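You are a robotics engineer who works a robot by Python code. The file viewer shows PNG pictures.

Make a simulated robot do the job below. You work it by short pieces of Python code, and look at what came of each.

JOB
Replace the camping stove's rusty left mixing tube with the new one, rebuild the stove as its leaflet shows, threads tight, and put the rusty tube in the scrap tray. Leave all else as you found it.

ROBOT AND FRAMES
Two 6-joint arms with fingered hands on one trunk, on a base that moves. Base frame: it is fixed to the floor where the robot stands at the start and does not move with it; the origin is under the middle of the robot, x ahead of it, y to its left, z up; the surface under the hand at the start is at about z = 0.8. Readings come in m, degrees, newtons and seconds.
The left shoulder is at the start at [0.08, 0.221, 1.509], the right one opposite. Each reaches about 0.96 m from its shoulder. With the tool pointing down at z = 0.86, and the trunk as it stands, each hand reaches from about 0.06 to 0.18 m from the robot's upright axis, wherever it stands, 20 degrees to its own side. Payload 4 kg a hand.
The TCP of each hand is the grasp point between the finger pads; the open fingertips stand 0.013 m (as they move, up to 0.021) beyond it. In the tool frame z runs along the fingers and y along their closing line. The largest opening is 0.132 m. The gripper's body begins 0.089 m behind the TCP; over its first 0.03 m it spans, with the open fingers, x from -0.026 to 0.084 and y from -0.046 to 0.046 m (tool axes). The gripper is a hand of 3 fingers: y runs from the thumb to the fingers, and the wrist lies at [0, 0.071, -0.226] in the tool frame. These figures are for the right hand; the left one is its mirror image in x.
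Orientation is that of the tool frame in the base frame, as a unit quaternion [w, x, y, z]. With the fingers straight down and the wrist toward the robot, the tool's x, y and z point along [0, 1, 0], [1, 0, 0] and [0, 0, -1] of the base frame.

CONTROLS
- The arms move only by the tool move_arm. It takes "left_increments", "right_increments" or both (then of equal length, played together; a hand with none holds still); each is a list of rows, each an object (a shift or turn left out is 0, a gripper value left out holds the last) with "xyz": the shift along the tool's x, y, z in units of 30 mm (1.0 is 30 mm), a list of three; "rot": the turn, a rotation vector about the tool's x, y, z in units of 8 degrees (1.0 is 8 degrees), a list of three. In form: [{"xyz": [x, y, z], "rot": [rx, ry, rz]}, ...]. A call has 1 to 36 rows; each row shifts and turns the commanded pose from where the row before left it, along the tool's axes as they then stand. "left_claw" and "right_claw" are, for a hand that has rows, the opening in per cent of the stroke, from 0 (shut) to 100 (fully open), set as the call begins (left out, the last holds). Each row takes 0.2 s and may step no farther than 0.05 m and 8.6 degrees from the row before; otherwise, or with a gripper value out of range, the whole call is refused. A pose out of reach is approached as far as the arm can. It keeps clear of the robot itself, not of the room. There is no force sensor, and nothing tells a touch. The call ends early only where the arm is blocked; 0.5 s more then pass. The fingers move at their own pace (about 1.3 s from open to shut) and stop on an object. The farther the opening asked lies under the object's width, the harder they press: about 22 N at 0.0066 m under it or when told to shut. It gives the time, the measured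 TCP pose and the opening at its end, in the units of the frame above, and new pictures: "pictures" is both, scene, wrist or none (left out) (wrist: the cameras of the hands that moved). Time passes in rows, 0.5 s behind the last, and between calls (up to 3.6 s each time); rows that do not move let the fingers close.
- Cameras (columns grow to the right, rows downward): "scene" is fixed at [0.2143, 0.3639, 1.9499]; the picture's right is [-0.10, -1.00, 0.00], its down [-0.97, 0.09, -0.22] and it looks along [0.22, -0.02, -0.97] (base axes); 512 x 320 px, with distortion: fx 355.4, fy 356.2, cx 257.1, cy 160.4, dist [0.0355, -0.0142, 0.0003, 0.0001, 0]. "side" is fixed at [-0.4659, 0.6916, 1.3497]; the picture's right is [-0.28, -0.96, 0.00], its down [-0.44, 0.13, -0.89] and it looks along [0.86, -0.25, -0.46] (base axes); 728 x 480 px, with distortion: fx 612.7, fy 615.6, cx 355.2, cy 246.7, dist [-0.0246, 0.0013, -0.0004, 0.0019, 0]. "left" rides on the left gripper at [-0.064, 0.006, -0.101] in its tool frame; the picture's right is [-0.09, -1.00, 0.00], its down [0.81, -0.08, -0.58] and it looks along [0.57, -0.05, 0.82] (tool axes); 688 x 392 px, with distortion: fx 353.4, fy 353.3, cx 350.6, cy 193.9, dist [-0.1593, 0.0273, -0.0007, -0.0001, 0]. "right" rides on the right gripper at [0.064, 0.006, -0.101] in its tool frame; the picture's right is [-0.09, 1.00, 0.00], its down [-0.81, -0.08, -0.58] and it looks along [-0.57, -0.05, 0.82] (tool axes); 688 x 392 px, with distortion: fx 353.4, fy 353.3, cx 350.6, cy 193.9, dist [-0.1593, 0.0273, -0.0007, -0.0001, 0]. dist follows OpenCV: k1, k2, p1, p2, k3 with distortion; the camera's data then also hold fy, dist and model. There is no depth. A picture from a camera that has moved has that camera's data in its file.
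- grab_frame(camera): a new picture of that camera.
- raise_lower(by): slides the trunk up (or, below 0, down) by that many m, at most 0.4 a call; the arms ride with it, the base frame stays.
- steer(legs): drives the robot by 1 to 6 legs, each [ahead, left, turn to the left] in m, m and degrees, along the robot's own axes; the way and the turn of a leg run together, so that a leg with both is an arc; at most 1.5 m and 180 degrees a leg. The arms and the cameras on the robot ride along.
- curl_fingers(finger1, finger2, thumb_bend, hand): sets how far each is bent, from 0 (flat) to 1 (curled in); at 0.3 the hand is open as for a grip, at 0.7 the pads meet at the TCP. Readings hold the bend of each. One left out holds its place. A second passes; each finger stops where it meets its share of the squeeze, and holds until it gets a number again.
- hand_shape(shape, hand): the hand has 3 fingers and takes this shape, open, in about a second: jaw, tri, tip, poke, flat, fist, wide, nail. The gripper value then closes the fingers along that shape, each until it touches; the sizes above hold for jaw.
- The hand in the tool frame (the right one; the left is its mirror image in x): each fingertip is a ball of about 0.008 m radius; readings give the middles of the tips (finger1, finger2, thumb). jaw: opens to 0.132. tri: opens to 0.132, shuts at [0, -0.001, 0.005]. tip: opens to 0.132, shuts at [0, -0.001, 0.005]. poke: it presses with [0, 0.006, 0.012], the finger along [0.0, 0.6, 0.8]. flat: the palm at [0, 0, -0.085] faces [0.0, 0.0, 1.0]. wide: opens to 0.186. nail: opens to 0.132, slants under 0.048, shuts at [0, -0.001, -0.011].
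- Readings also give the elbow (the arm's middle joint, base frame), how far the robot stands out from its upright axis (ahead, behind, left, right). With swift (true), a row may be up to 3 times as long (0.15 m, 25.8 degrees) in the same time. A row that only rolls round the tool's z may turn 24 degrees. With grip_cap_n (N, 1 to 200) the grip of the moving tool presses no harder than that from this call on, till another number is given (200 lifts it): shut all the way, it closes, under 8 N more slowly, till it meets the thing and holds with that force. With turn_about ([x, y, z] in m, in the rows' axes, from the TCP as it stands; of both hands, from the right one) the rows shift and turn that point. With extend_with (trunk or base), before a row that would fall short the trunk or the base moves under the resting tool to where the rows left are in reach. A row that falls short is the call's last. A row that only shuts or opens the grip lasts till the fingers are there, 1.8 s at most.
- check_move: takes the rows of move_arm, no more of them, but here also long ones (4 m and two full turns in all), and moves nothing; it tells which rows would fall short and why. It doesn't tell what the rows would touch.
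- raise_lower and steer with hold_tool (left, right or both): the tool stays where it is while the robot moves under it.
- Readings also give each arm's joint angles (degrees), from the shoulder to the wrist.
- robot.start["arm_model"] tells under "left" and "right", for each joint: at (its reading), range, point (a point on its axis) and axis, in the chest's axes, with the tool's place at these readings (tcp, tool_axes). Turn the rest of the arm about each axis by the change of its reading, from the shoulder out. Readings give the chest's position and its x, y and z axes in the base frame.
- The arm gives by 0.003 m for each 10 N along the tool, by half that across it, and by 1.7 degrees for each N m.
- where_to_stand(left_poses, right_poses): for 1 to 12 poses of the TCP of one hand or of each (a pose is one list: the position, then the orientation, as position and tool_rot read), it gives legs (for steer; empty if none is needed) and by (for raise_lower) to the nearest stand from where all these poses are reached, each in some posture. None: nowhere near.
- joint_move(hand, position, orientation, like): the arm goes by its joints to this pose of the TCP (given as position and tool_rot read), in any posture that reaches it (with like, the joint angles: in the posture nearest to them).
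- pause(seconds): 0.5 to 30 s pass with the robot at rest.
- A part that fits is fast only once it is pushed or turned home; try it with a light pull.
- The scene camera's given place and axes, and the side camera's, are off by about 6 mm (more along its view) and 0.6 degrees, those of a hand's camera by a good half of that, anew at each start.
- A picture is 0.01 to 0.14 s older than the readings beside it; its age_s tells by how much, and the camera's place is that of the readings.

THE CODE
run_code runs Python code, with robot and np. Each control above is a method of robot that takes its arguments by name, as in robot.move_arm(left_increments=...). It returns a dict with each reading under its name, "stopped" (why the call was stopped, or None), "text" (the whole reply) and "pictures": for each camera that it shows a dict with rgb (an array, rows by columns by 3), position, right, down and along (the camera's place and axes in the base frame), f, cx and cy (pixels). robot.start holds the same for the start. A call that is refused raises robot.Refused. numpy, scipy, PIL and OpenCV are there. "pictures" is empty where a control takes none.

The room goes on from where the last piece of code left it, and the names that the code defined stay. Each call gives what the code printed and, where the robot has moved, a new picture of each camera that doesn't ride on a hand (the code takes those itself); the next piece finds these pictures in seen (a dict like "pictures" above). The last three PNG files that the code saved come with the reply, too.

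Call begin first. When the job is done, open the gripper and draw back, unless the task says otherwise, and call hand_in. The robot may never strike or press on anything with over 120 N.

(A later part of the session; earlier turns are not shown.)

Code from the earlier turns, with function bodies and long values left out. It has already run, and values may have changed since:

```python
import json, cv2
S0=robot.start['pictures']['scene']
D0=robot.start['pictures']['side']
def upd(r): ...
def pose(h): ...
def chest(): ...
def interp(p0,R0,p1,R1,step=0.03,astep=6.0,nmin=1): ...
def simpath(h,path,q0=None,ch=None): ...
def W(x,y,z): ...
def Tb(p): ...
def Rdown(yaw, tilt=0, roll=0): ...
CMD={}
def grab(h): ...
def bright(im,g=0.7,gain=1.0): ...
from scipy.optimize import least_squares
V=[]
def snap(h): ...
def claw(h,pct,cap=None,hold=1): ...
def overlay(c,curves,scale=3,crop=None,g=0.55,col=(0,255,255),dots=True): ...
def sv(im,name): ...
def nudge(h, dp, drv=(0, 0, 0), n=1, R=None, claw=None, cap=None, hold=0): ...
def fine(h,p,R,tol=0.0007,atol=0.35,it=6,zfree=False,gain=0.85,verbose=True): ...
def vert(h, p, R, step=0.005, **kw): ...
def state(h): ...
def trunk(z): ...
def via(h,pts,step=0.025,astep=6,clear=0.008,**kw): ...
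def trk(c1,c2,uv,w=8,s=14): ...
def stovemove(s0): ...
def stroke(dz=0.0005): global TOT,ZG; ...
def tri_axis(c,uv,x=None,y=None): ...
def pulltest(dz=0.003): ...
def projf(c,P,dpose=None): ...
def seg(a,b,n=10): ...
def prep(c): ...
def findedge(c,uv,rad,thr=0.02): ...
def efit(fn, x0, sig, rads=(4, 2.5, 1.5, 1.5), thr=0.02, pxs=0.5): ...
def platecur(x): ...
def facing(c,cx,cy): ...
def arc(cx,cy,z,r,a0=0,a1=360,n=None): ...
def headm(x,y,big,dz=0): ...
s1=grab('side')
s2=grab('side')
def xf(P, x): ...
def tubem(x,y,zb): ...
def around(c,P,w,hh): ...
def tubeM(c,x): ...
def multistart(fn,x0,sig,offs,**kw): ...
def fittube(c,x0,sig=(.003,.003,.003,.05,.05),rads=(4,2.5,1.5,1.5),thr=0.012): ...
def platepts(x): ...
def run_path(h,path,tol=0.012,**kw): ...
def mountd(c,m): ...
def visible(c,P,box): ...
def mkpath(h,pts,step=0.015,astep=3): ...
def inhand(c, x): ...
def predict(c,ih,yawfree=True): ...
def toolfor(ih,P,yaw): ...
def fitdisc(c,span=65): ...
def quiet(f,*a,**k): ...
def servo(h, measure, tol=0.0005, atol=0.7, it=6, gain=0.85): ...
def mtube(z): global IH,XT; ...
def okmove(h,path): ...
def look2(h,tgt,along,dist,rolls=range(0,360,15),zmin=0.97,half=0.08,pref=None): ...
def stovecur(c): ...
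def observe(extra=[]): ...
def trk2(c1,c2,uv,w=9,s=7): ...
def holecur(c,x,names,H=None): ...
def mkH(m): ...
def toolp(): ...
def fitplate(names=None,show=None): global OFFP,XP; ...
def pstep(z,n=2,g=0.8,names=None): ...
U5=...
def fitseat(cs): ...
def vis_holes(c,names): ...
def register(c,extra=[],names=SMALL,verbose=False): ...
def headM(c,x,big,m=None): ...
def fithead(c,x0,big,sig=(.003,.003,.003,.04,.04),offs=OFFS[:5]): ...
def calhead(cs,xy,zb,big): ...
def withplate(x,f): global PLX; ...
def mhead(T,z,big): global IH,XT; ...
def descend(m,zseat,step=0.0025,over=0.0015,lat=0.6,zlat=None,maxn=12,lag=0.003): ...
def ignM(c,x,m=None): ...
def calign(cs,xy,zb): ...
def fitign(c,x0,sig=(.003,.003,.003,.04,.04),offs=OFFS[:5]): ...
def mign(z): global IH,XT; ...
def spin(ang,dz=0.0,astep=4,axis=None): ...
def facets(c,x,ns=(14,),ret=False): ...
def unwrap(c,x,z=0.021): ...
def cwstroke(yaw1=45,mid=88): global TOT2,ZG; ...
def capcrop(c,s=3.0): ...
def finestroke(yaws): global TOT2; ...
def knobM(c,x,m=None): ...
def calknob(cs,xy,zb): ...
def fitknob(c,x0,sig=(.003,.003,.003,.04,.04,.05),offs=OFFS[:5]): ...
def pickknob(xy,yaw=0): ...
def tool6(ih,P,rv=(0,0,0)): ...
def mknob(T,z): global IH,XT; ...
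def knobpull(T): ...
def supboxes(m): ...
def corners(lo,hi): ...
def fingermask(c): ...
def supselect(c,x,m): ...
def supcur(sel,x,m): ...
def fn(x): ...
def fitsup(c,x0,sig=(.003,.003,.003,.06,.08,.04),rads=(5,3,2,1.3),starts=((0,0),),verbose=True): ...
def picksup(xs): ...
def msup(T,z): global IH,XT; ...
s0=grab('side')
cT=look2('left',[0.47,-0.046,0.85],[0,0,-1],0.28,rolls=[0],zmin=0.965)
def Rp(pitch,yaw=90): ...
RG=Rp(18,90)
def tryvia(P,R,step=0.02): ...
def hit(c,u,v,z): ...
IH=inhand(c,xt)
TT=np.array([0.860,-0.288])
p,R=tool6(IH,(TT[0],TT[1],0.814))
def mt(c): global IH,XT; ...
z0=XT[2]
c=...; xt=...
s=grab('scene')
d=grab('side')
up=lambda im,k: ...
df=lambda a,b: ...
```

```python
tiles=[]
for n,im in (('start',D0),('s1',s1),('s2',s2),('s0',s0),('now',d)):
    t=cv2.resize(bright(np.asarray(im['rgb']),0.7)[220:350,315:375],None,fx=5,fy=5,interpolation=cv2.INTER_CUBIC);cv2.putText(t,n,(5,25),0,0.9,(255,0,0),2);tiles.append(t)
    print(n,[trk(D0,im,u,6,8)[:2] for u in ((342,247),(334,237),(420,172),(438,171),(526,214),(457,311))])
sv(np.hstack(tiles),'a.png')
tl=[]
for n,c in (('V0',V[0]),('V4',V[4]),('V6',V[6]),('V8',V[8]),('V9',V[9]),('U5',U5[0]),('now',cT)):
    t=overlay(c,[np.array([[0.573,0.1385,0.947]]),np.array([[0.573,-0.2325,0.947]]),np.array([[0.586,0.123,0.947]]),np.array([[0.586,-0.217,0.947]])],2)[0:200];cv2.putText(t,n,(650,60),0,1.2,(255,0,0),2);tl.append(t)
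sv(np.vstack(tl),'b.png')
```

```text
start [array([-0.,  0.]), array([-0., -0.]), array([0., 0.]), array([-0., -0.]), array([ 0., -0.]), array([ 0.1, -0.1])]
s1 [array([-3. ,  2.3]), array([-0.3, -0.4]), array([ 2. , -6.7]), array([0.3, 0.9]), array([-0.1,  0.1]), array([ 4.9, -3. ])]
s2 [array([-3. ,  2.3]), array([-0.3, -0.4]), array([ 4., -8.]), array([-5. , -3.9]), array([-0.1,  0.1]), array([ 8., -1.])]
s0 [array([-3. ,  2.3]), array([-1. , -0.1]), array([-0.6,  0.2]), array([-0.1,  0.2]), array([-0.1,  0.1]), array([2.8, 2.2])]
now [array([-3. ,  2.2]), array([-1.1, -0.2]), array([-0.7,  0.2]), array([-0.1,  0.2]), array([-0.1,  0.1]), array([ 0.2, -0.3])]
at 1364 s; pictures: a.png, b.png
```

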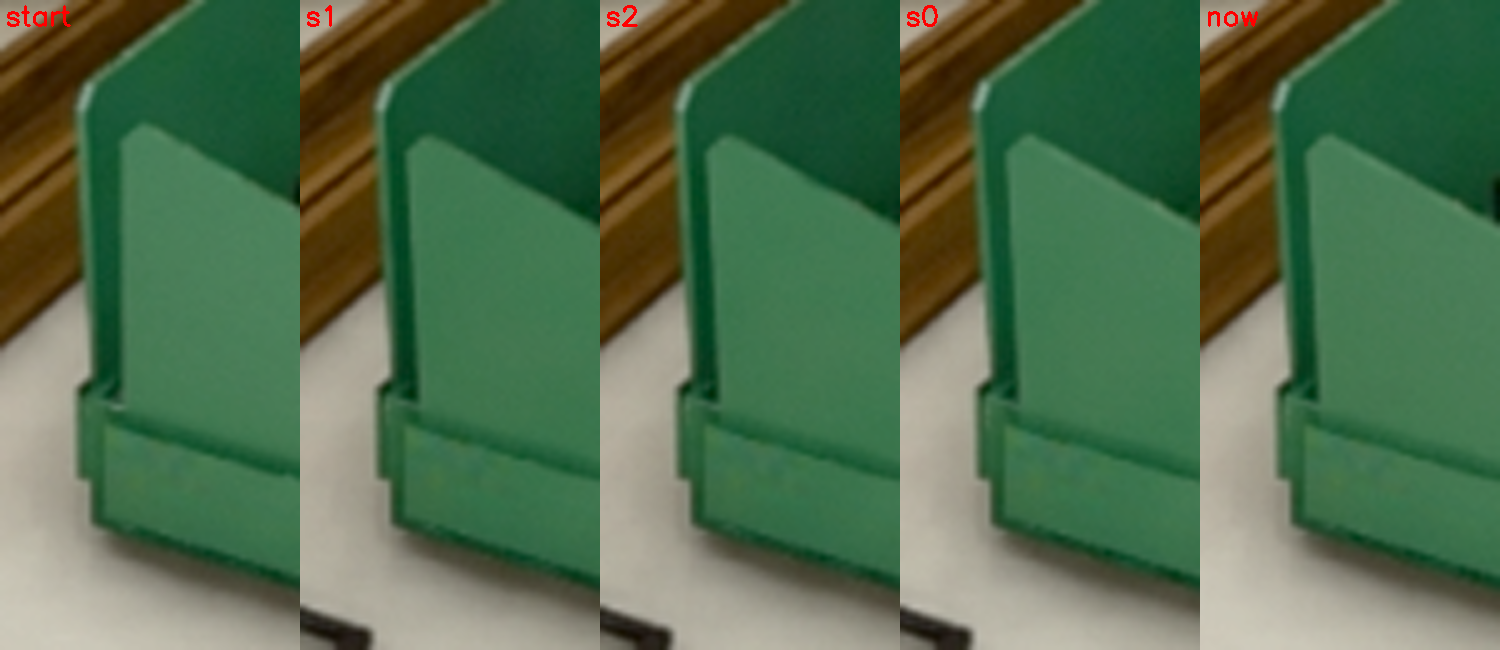

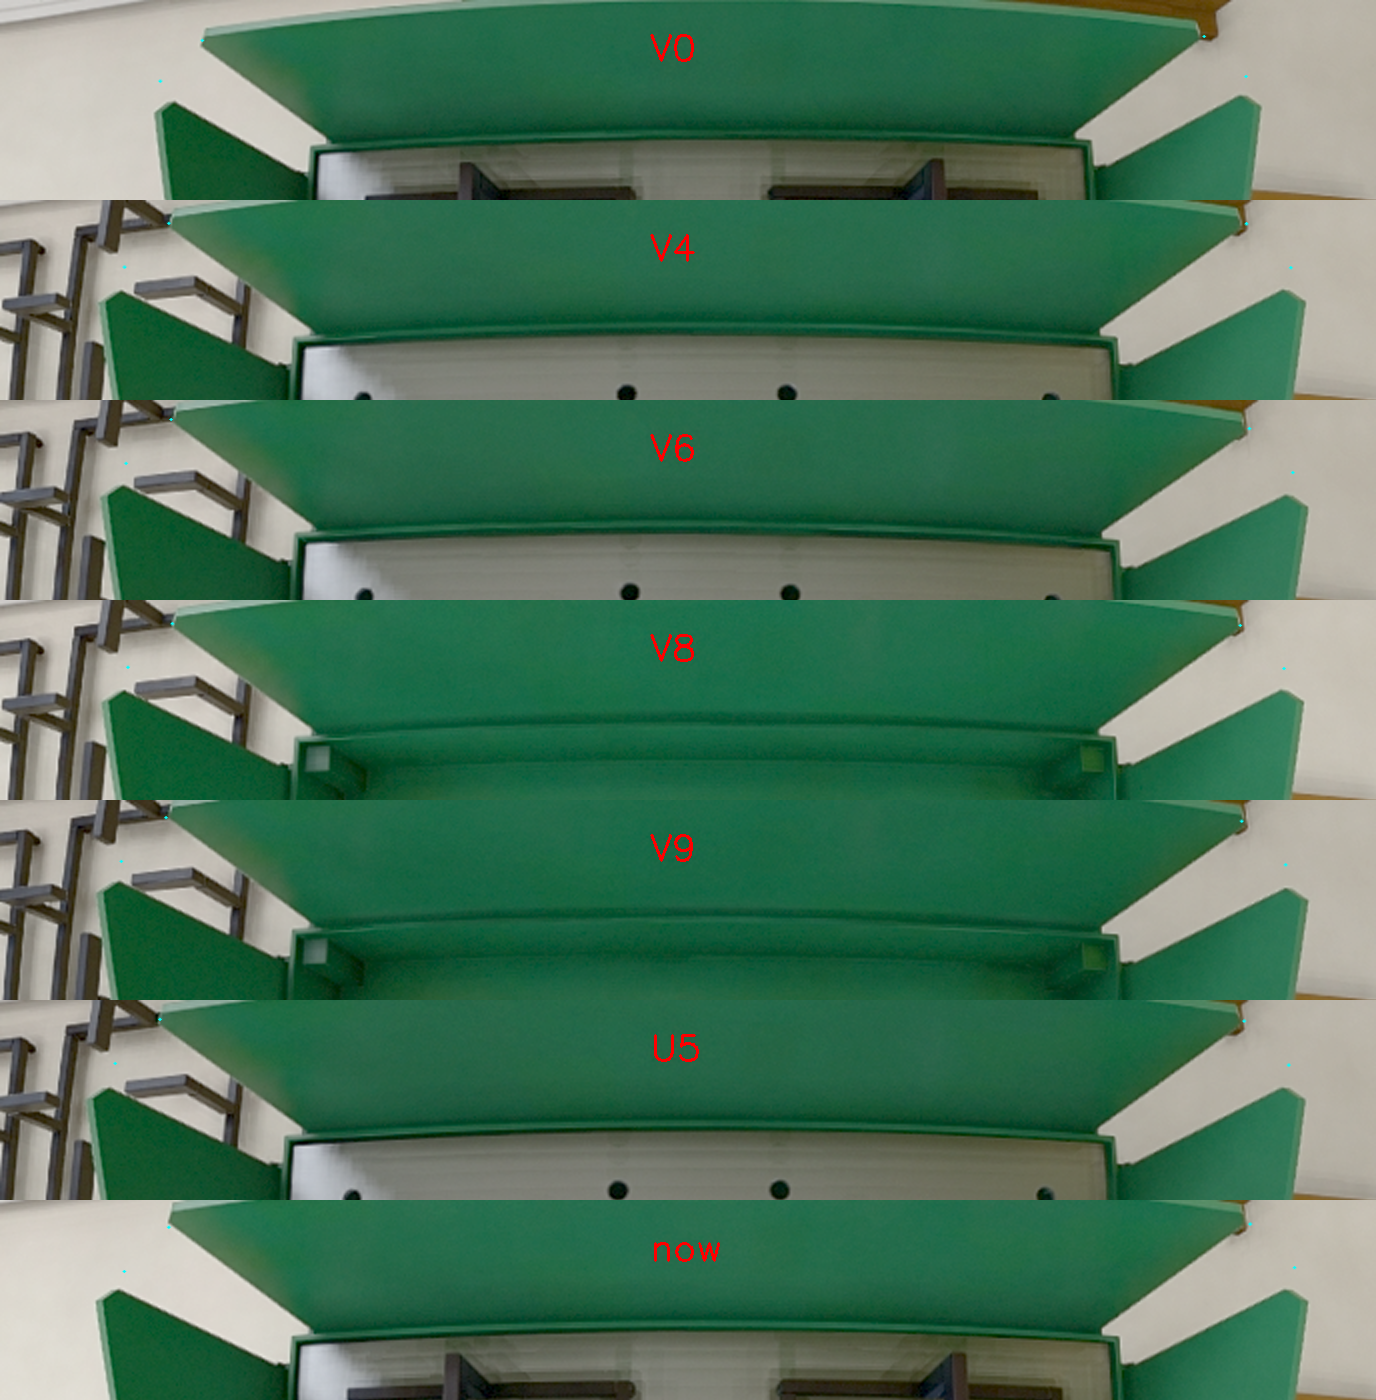

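```python
claw('right',22)
tryvia((0.60,-0.36,1.035),Rp(18,60))
r=upd(robot.steer(legs=[[0,0,34.5],[0,0.317,0]]));CMD.pop('left',None);CMD.pop('right',None)
print(r['stopped'],r['robot x, y, heading'],Tb(chest()[0]));state('left');state('right')
A1=look2('left',[0.47,0.139,0.85],[0,0,-1],0.29,rolls=[0],zmin=0.965)
sv(overlay(A1,[],2),'a.png')
```

```text
(0.6, -0.36, 1.035) True 17.4 [ 23.   3.  99.  44. -98.  74.]
None [-0.0021, -0.0015, 45.3] [-0.0034 -0.0053  1.5829]
left open 0.1309 bend [0.3, 0.3, 0.3] tips [[-0.0123, 0.0735, 0.0052], [0.0122, 0.0731, 0.005], [-0.0001, -0.0751, 0.0039]] tcp [0.5199 0.3067 1.0359]
right open 0.0281 bend [0.61, 0.61, 0.61] tips [[0.0116, 0.0228, 0.0047], [-0.0125, 0.0229, 0.0063], [0.0006, -0.024, 0.0044]] tcp [ 0.4811 -0.4154  1.0203]
roll 0 q [ -1.5 -16.2 112.   42.  -70.   67.5] tcp [0.4766 0.1394 1.0217]
at 1374 s; pictures: scene, side, a.png
```

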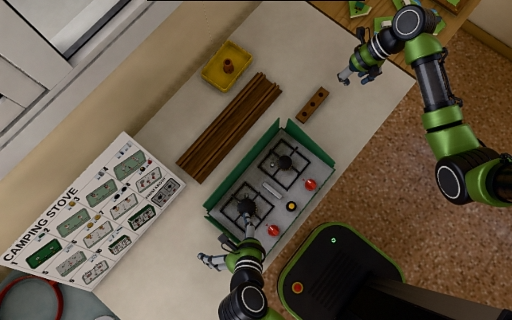

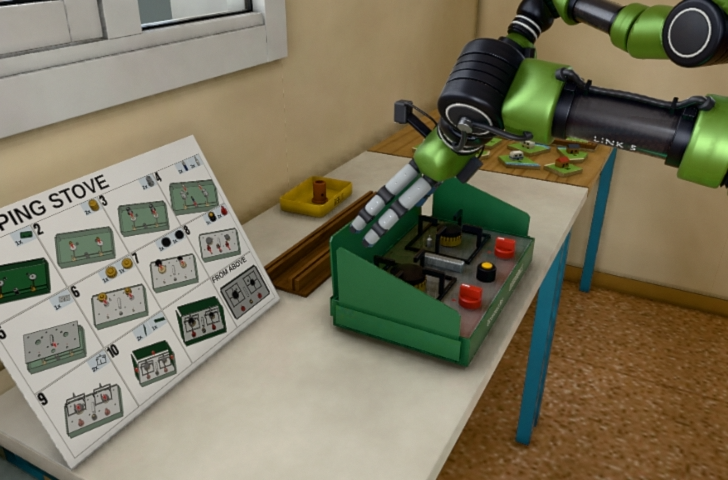

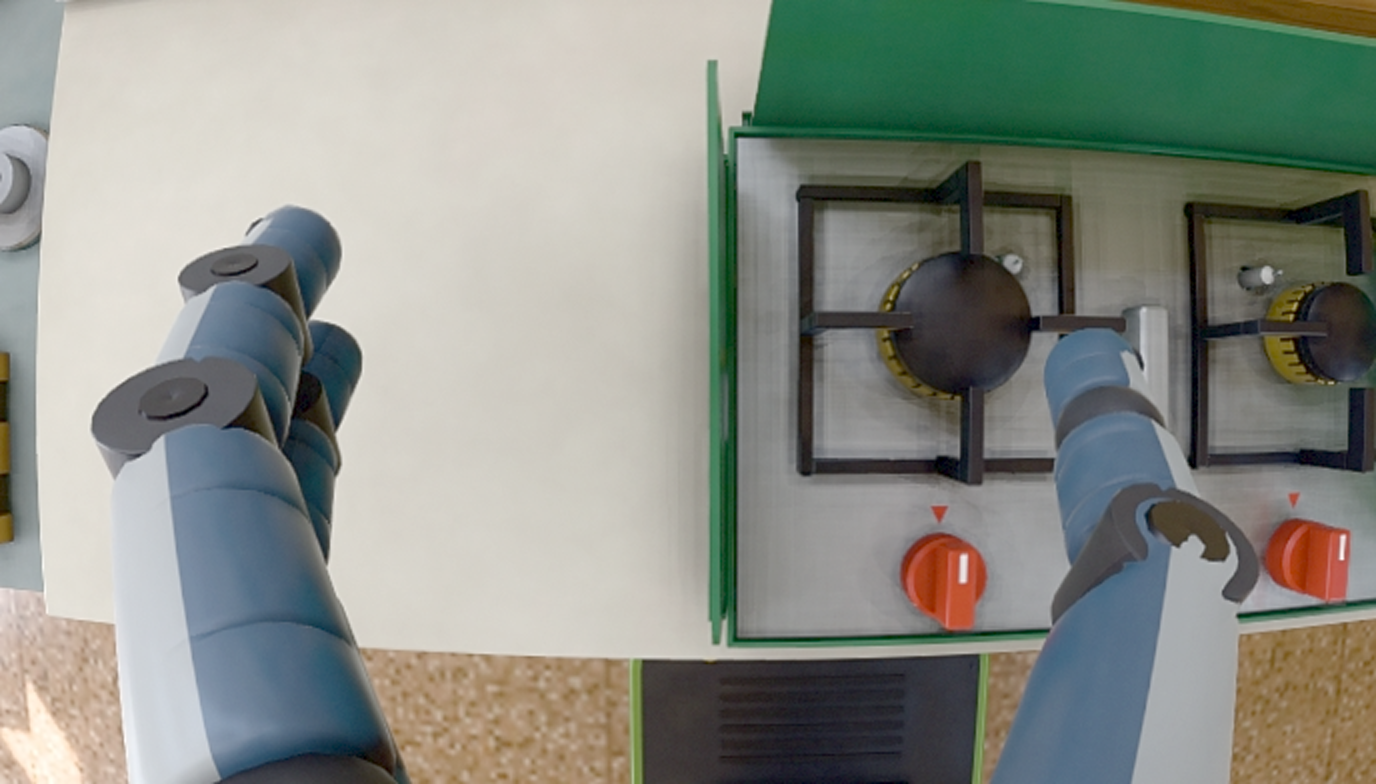

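```python
A2=look2('left',[0.47,-0.233,0.85],[0,0,-1],0.29,rolls=[0],zmin=0.965)
A3=look2('left',[0.585,-0.047,0.85],[0,0,-1],0.29,rolls=[0],zmin=0.965)
def lines(c,Ps,crop,k=6):
    return overlay(c,[np.linspace(a,b,25) for a,b in Ps],k,crop)
cur1=[((0.40,0.135,0.85),(0.58,0.135,0.85))];cur2=[((0.40,-0.229,0.85),(0.58,-0.229,0.85))]
sv(np.hstack([overlay(A1,[],5,(320,15,400,335)),overlay(A2,[],5,(310,15,390,335))]),'a.png')
sv(overlay(A3,[],2),'b.png')
for c in (A1,A2,A3): print(Tb(c['position']))
```

```text
roll 0 q [-54.3  13.7  80.4   4.3 -45.1 124.4] tcp [ 0.4766 -0.2326  1.0217]
roll 0 q [-26.5   8.5  86.6  29.4 -55.2  90. ] tcp [ 0.5916 -0.0466  1.0217]
[0.4709 0.1437 1.1441]
[ 0.469  -0.2314  1.1496]
[ 0.5862 -0.0444  1.1447]
at 1380 s; pictures: scene, side, a.png, b.png
```

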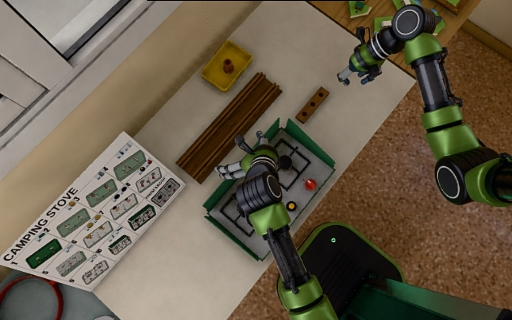

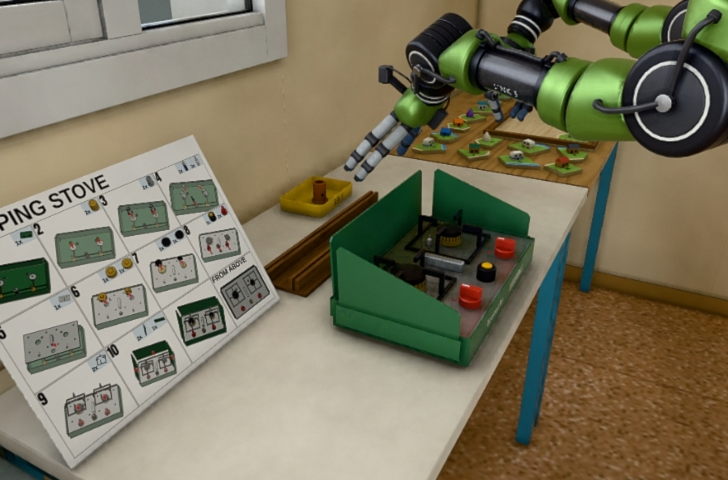

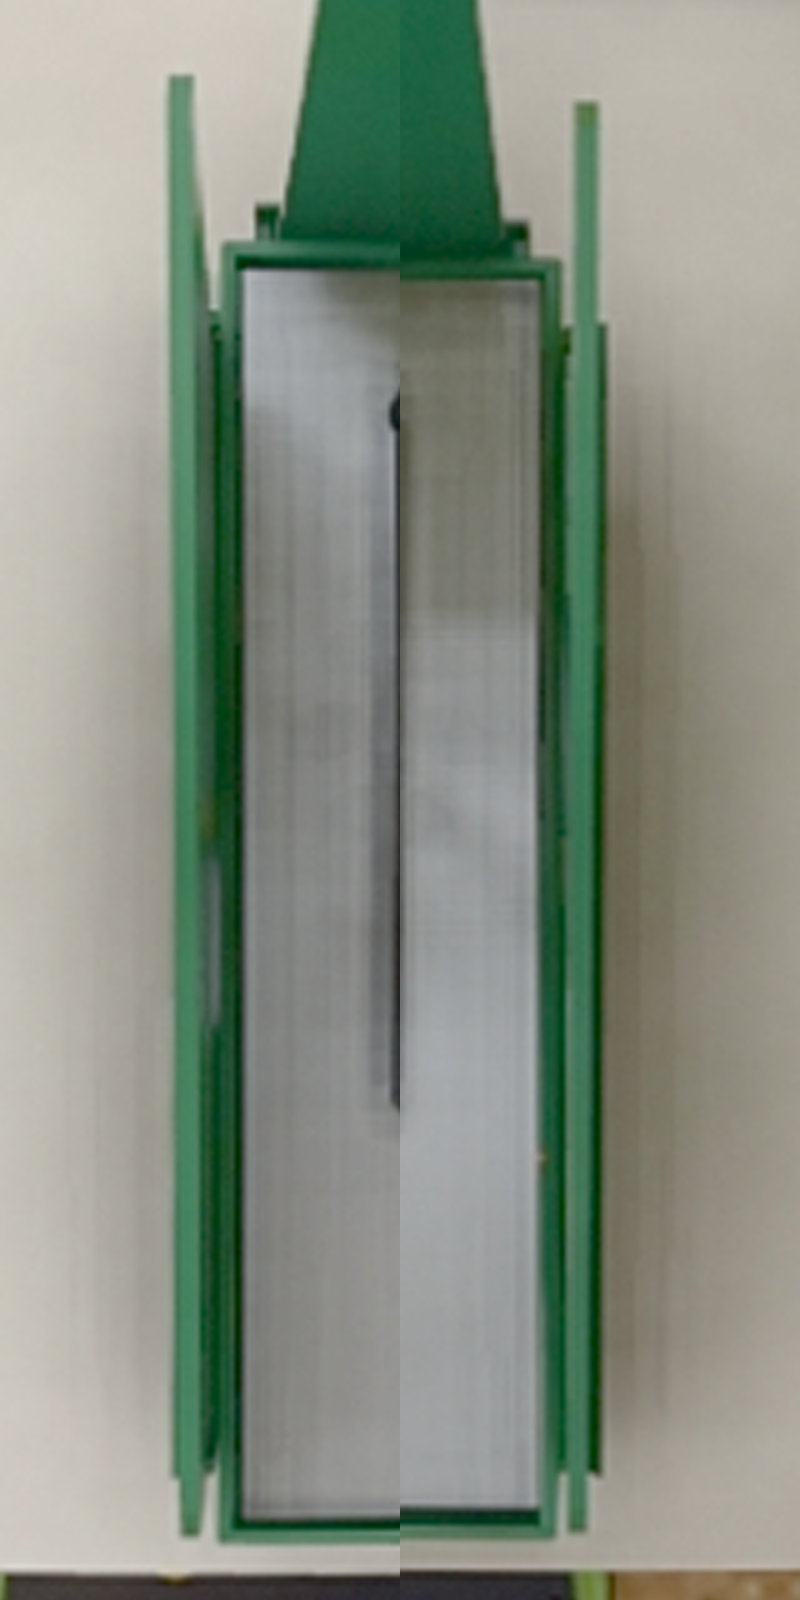

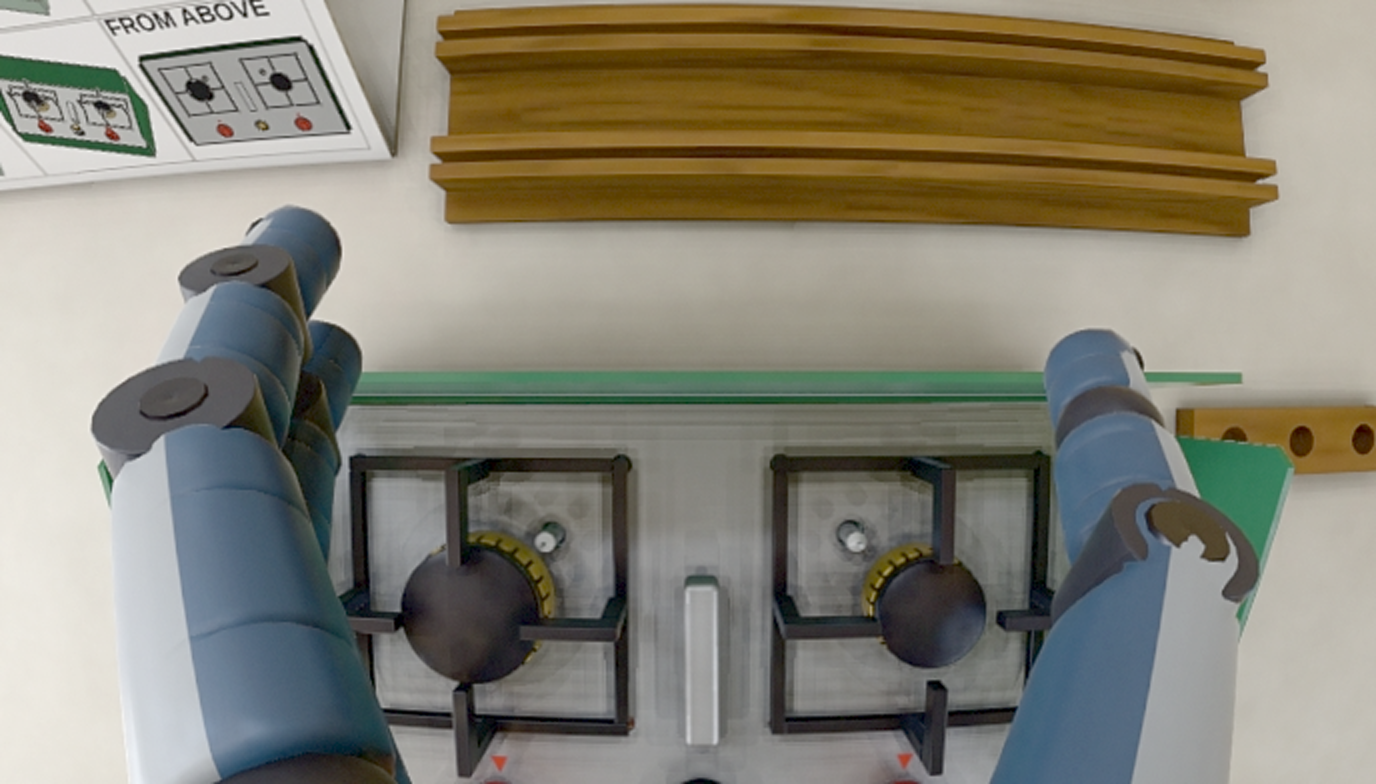

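```python
def h2(c,u,v,z):
    f=lambda p:projf(c,np.array([[p[0],p[1],z]]))[0]-[u,v]
    return least_squares(f,[0.5,0]).x
P1=lambda u,v,z:h2(A1,320+(u+.5)/5-.5,15+(v+.5)/5-.5,z);P2=lambda u,v,z:h2(A2,310+(u-400+.5)/5-.5,15+(v+.5)/5-.5,z)
print('left top back',P1(181,95,0.947),'front',P1(189,1525,0.883),'case back',P1(223,243,0.85),'case front',P1(221,1540,0.85),'pocket outer',P1(173,1475,0.842))
print('right top back',P2(586,120,0.947),'front',P2(578,1525,0.883),'case back',P2(560,260,0.85),'case front',P2(555,1536,0.85),'pocket outer',P2(603,1475,0.842),P2(607,325,0.842))
print('back top',h2(A3,350,378/2,0.947),'case inner',h2(A3,350,404/2,0.85))
for u,z,n in ((170,0.947,'V0 left'),):
    print(n,h2(V[0],170/2,103/2,0.947),'right',h2(V[0],1245/2,97/2,0.947),'back',h2(V[0],690/2,4/2,0.947))
print('now',h2(cT,116/2,90/2,0.947),h2(cT,1291/2,90/2,0.947))
```

```text
left top back [0.5642 0.141 ] front [0.3769 0.1384] case back [0.5832 0.1325] case front [0.3624 0.1323] pocket outer [0.3712 0.1404]
right top back [ 0.5621 -0.23  ] front [ 0.3735 -0.2291] case back [ 0.5808 -0.225 ] case front [ 0.3597 -0.2248] pocket outer [ 0.3681 -0.2331] [ 0.5718 -0.2332]
back top [ 0.5878 -0.0449] case inner [ 0.5777 -0.0451]
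V0 left [0.5642 0.133 ] right [ 0.5651 -0.2314] back [ 0.5863 -0.0425]
now [0.5667 0.1406] [ 0.565  -0.2303]
at 1380 s; pictures: none, as the robot has not moved
```

```python
claw('left',25);R=Rdown(90)
via('left',[(W(0.53,0.08,1.0),Rp(10)),(W(0.525,0.140,0.975),R)],step=0.02)
c=fine('left',W(0.525,0.140,0.975),R,tol=0.0015,it=2)
sv(overlay(c,[np.linspace((0.564,0.141,0.947),(0.377,0.1384,0.883),30)],2),'a.png');state('left')
```

```text
left fine it 1 at [0.5252 0.1403 0.9747] err mm [ 0.2  0.3 -0.3] deg [0.14 0.03 0.28] q [ -1.2  10.2  83.   39.9 -91.4  93.1]
left open 0.0332 bend [0.6, 0.6, 0.6] tips [[-0.0116, 0.0254, 0.0052], [0.0116, 0.0246, 0.0044], [-0.0007, -0.0262, 0.004]] tcp [0.5256 0.1399 0.9737]
at 1386 s; pictures: scene, side, a.png
```

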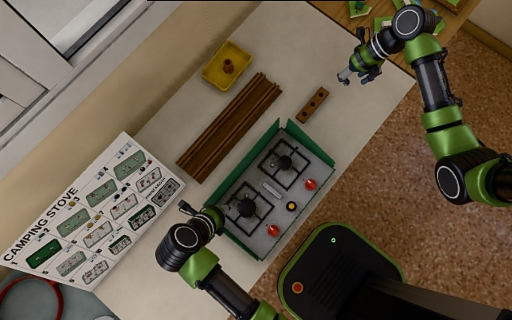

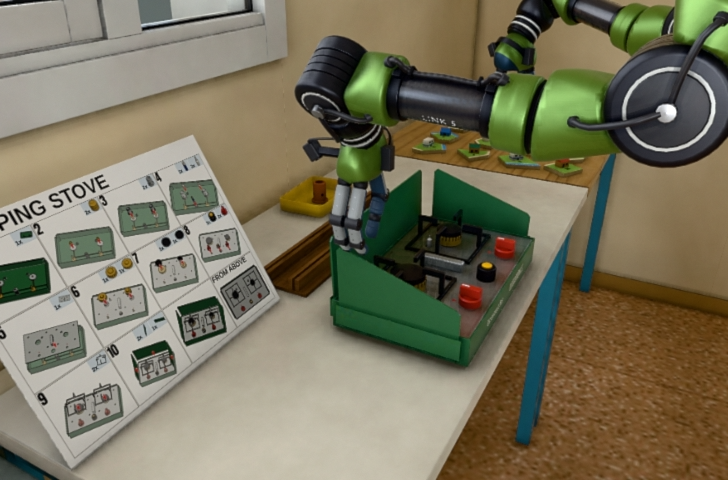

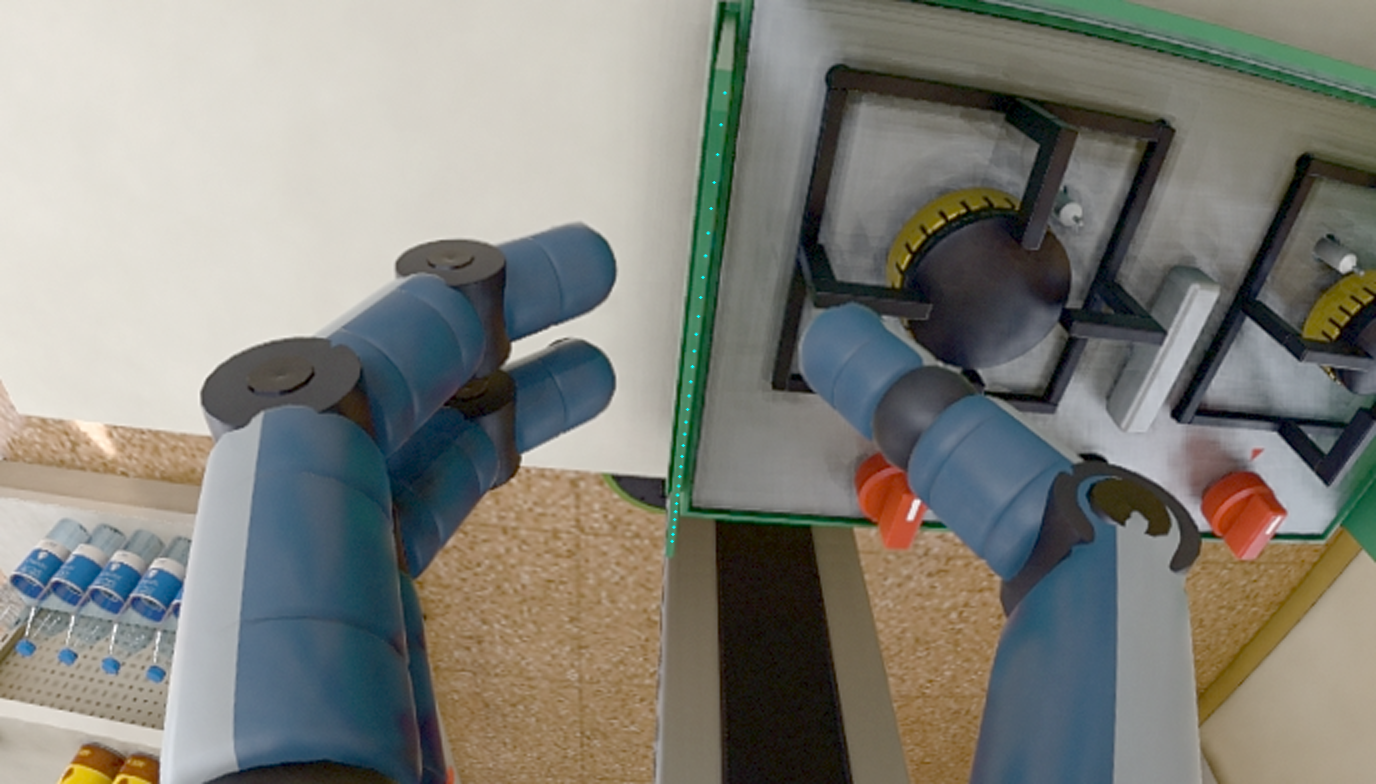

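```python
def edgev(s):
    im=np.asarray(s['rgb']).astype(float);out=[]
    for u in range(380,396):
        v0=247+(u-342)*(311-247)/(457-342);vs=np.arange(int(v0)-6,int(v0)+8);g=im[vs,u,1];dg=np.clip(np.diff(g),0,None)**2
        out.append((dg*(vs[:-1]+.5)).sum()/dg.sum()-v0)
    return round(float(np.median(out)),2)
e0,e1=edgev(D0),edgev(grab('side'));print('start',e0,'now',e1)
vert('left',W(0.525,0.137,0.925),R,step=0.006);c=fine('left',W(0.525,0.130,0.925),R,tol=0.001,it=2)
for k in range(9):
    nudge('left',(0,-0.0015,0),n=2);c=snap('left');s=grab('side');e=edgev(s);print(Tb(c['ftp']),e,stovemove(D0))
    if (e1-e)>0.6*(e1-e0) or Tb(c['ftp'])[1]<0.1195: break
sv(overlay(c,[np.linspace((0.564,0.141,0.947),(0.377,0.1384,0.883),30)],2),'a.png')
```

```text
start -3.69 now -0.58
left fine it 1 at [0.5246 0.131  0.9254] err mm [-0.4  1.   0.4] deg [-0.2  -0.14  0.18] q [ -2.3  11.3  73.3  40.4 -84.   88.3]
[0.5258 0.129  0.9248] -0.62 [array([-0.1,  0.2]), array([-0.1,  0.1])]
[0.5264 0.1277 0.9246] -0.58 [array([-0.1,  0.2]), array([-0.1,  0.1])]
[0.527  0.1262 0.9247] -0.61 [array([-0.1,  0.2]), array([-0.1,  0. ])]
[0.5268 0.1257 0.9243] -0.58 [array([-0.1,  0.2]), array([-0. ,  0.1])]
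[0.5257 0.1242 0.9249] -1.23 [array([-0.1,  0.2]), array([-0.1,  0.1])]
[0.5263 0.1227 0.9253] -1.81 [array([-0.1,  0.2]), array([-0.1,  0.1])]
[0.5263 0.1206 0.9255] -2.79 [array([-0.1,  0.2]), array([-0.1,  0.1])]
at 1393 s; pictures: scene, side, a.png
```

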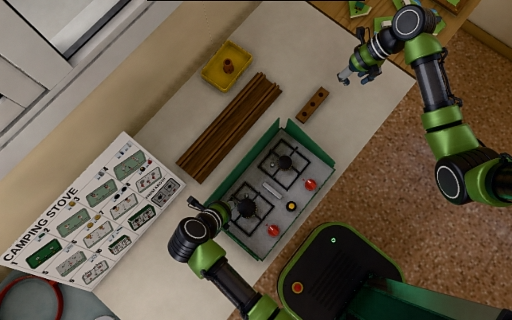

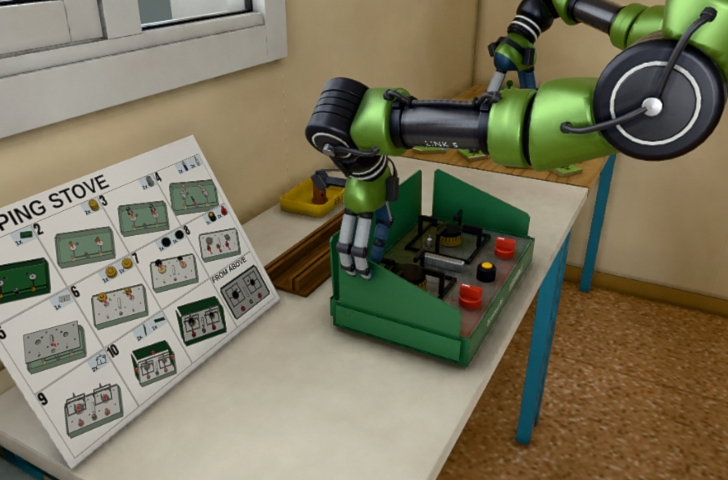

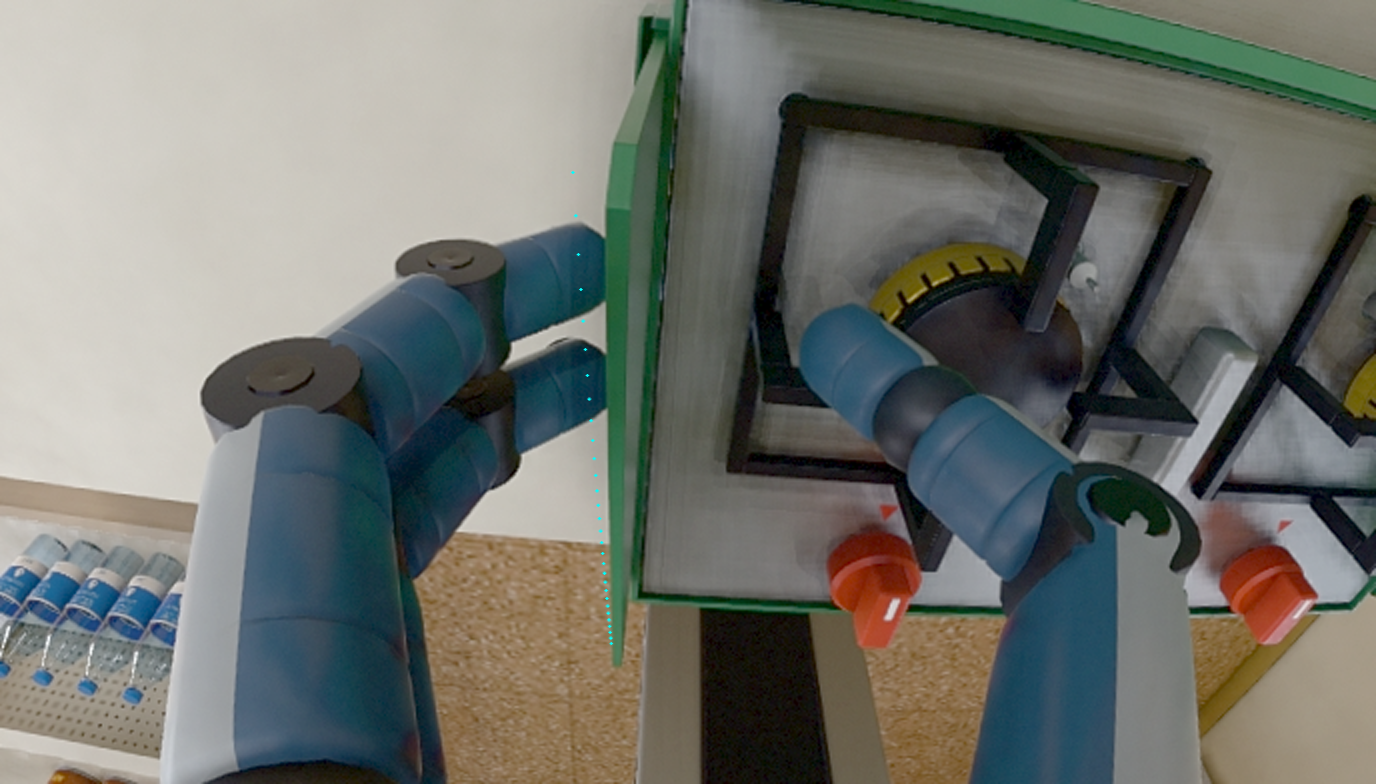

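```python
for k in range(3):
    nudge('left',(0,0.002,0),n=2);print(edgev(grab('side')))
nudge('left',(0,0.006,0),n=2);nudge('left',(0,0,0.075),n=8);upd(robot.pause(seconds=3));print('after',edgev(grab('side')),'start',e0,'leaning',e1)
claw('left',100)
A4=look2('left',[0.47,0.139,0.85],[0,0,-1],0.29,rolls=[0],zmin=0.965)
sv(np.hstack([overlay(A1,[],4,(320,15,400,335)),overlay(A4,[],4,(320,15,400,335))]),'a.png');print(Tb(A4['position']),edgev(grab('side')))
```

```text
-3.05
-2.99
-3.0
after -2.96 start -3.69 leaning -0.58
roll 0 q [ -2.5 -16.3 112.5  41.2 -69.8  68.8] tcp [0.4766 0.1394 1.0217]
[0.4697 0.1393 1.1468] -2.88
at 1405 s; pictures: scene, side, a.png
```

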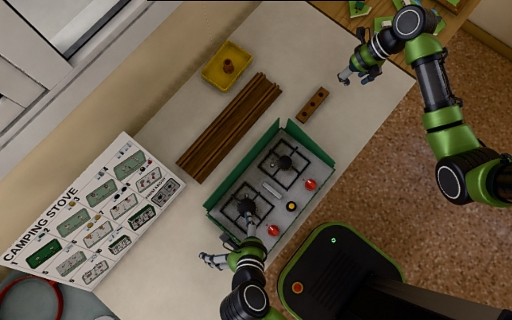

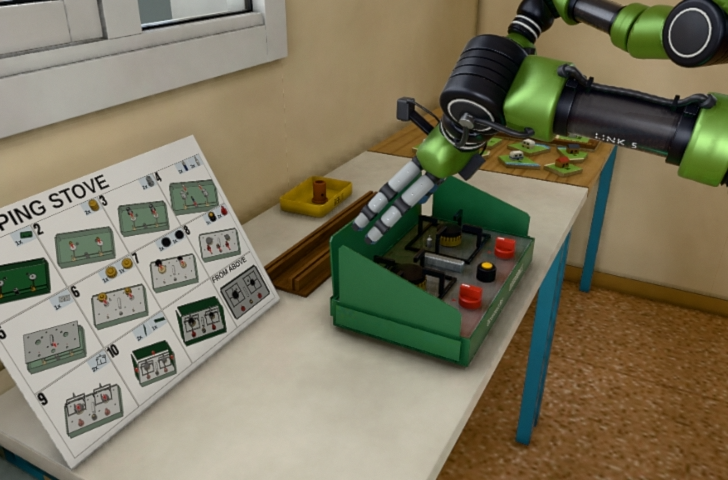

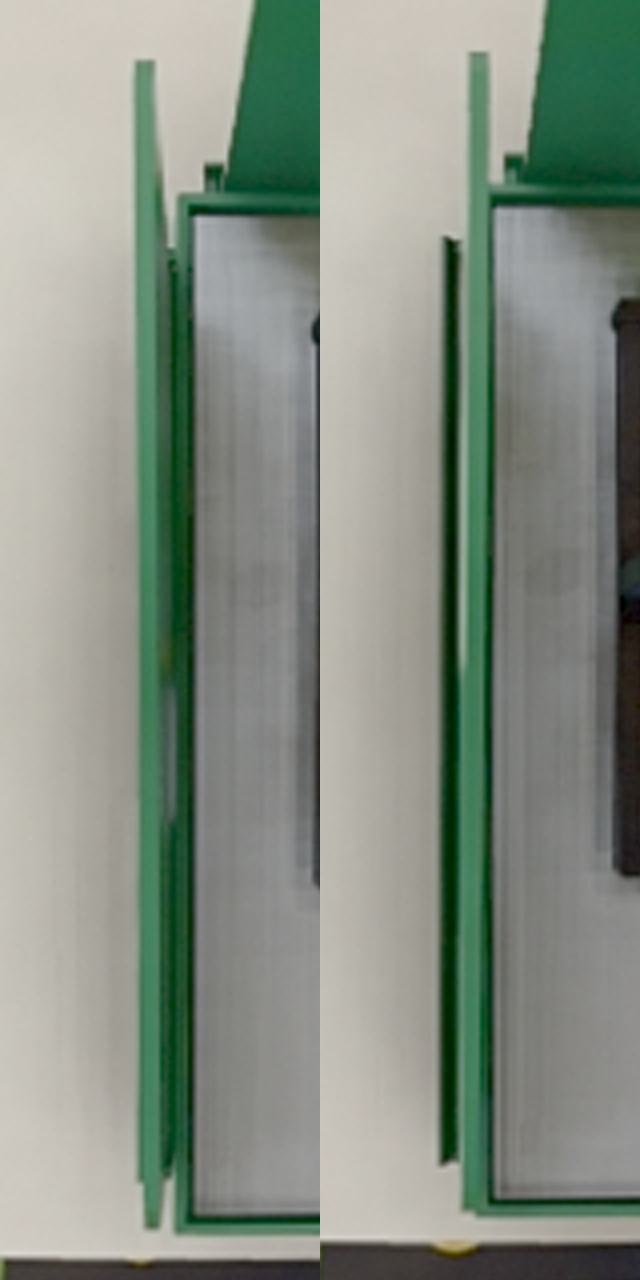

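```python
tryvia((0.44,0.40,1.03),Rp(25,90))
claw('right',100);upd(robot.pause(seconds=5));state('left');state('right')
s=grab('scene');d=grab('side');print(edgev(d),stovemove(D0))
sv(np.vstack([up(D0['rgb'][140:400,250:600],3),up(d['rgb'][140:400,250:600],3)]),'b.png')
sv(up(s['rgb'][20:280,170:430],4.5),'a.png')
```

```text
(0.44, 0.4, 1.03) True 6.0 [  43.   -2.  102.   47. -109.   51.]
left open 0.1319 bend [0.3, 0.3, 0.3] tips [[-0.0114, 0.0742, 0.0052], [0.0123, 0.0738, 0.0048], [0.0001, -0.0746, 0.0044]] tcp [0.4406 0.3993 1.0286]
right open 0.1319 bend [0.3, 0.3, 0.24] tips [[0.0118, 0.0743, 0.005], [-0.0119, 0.0742, 0.0051], [-0.0003, -0.0749, 0.0038]] tcp [ 0.4824 -0.4131  1.0224]
-3.06 [array([-0.1,  0.2]), array([-0.1,  0.1])]
at 1415 s; pictures: scene, side, b.png, a.png
```

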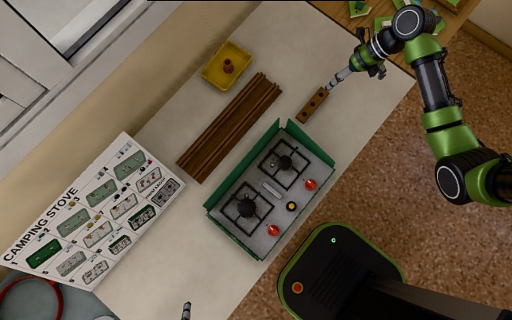

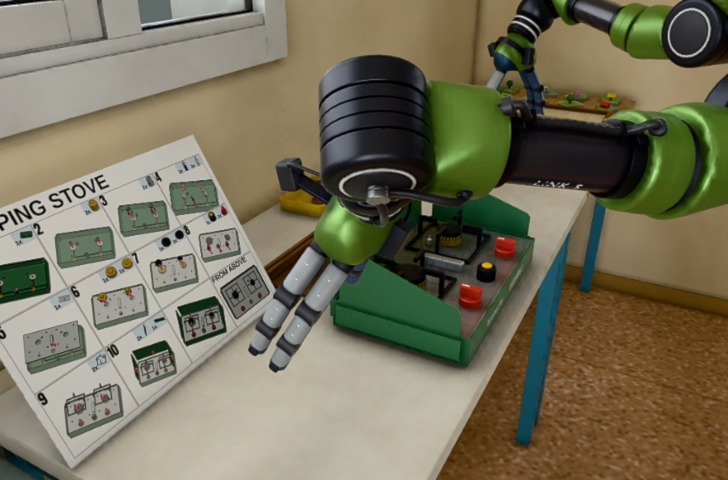

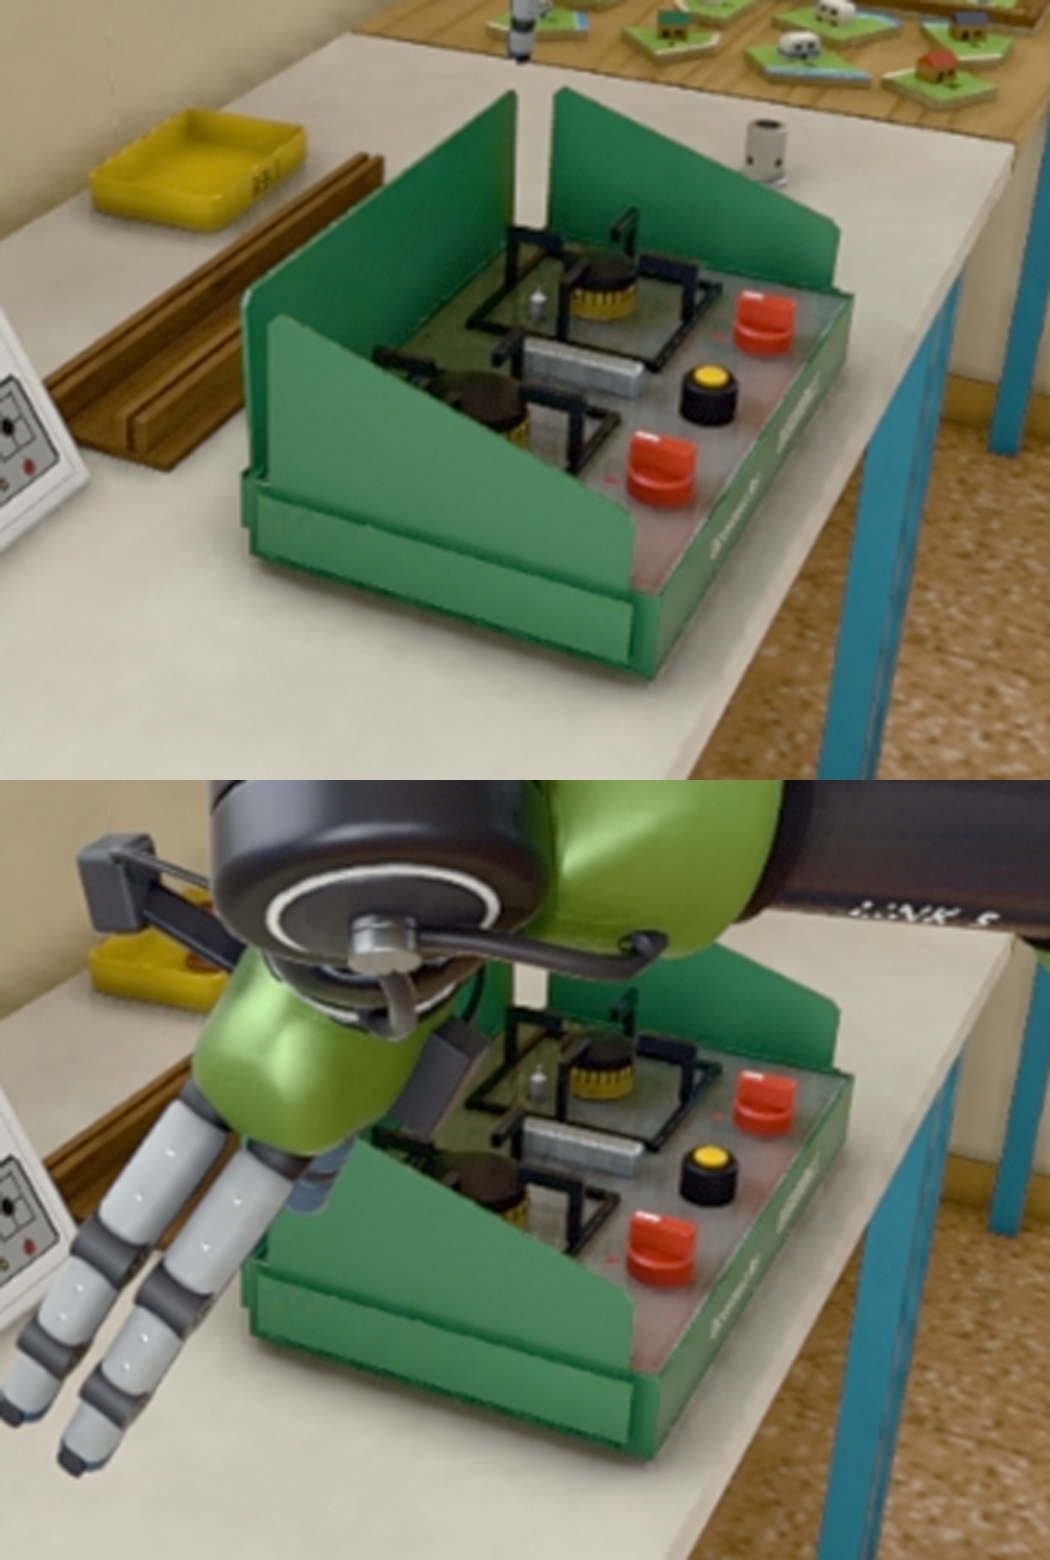

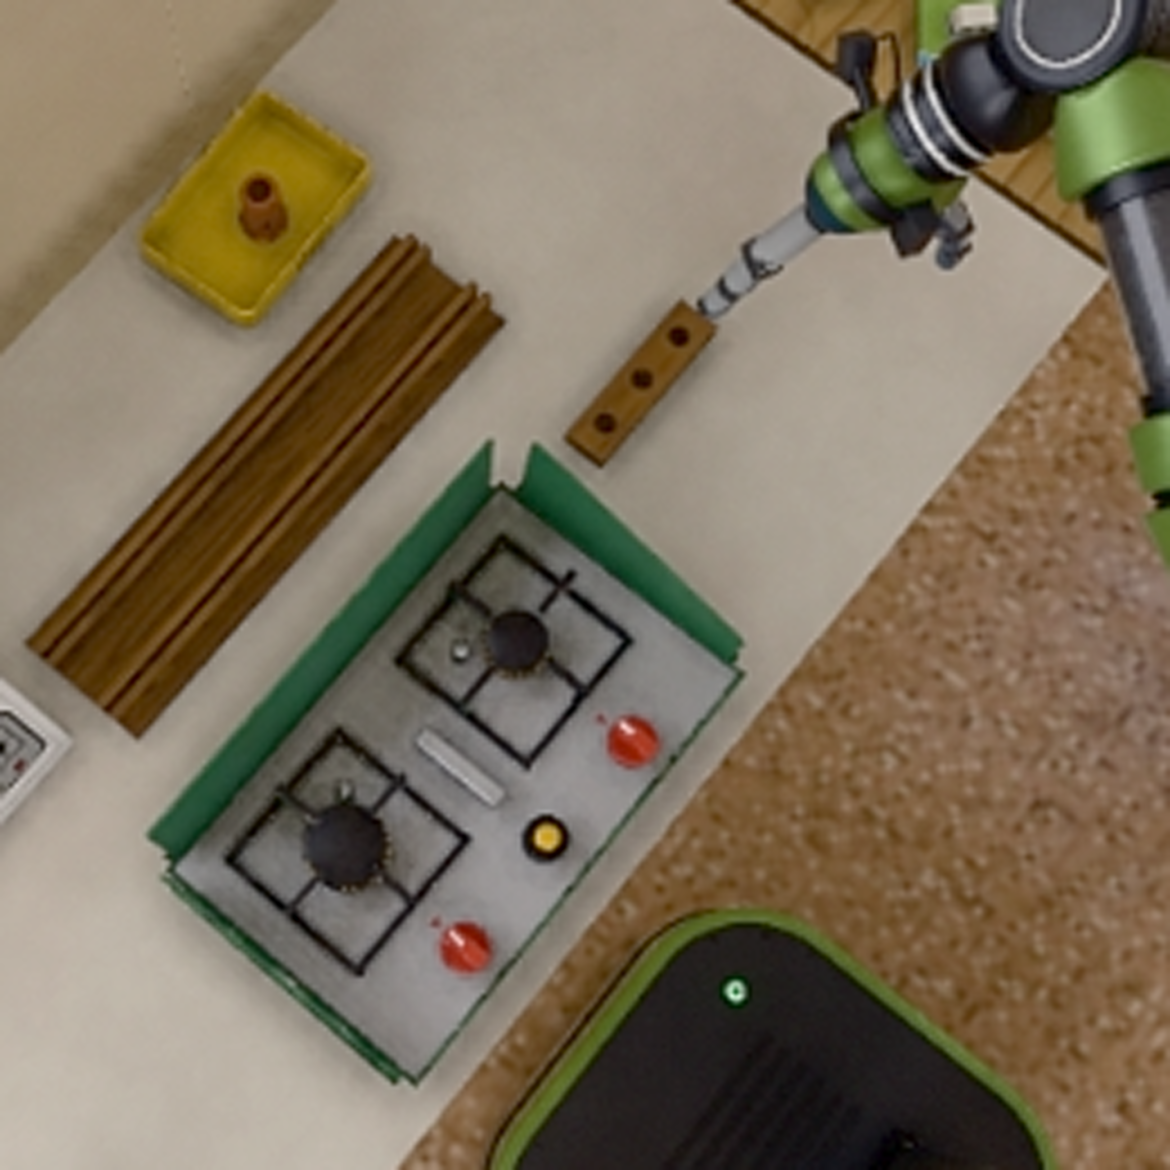

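Request:
hand_in()

```text
Handed in.
```

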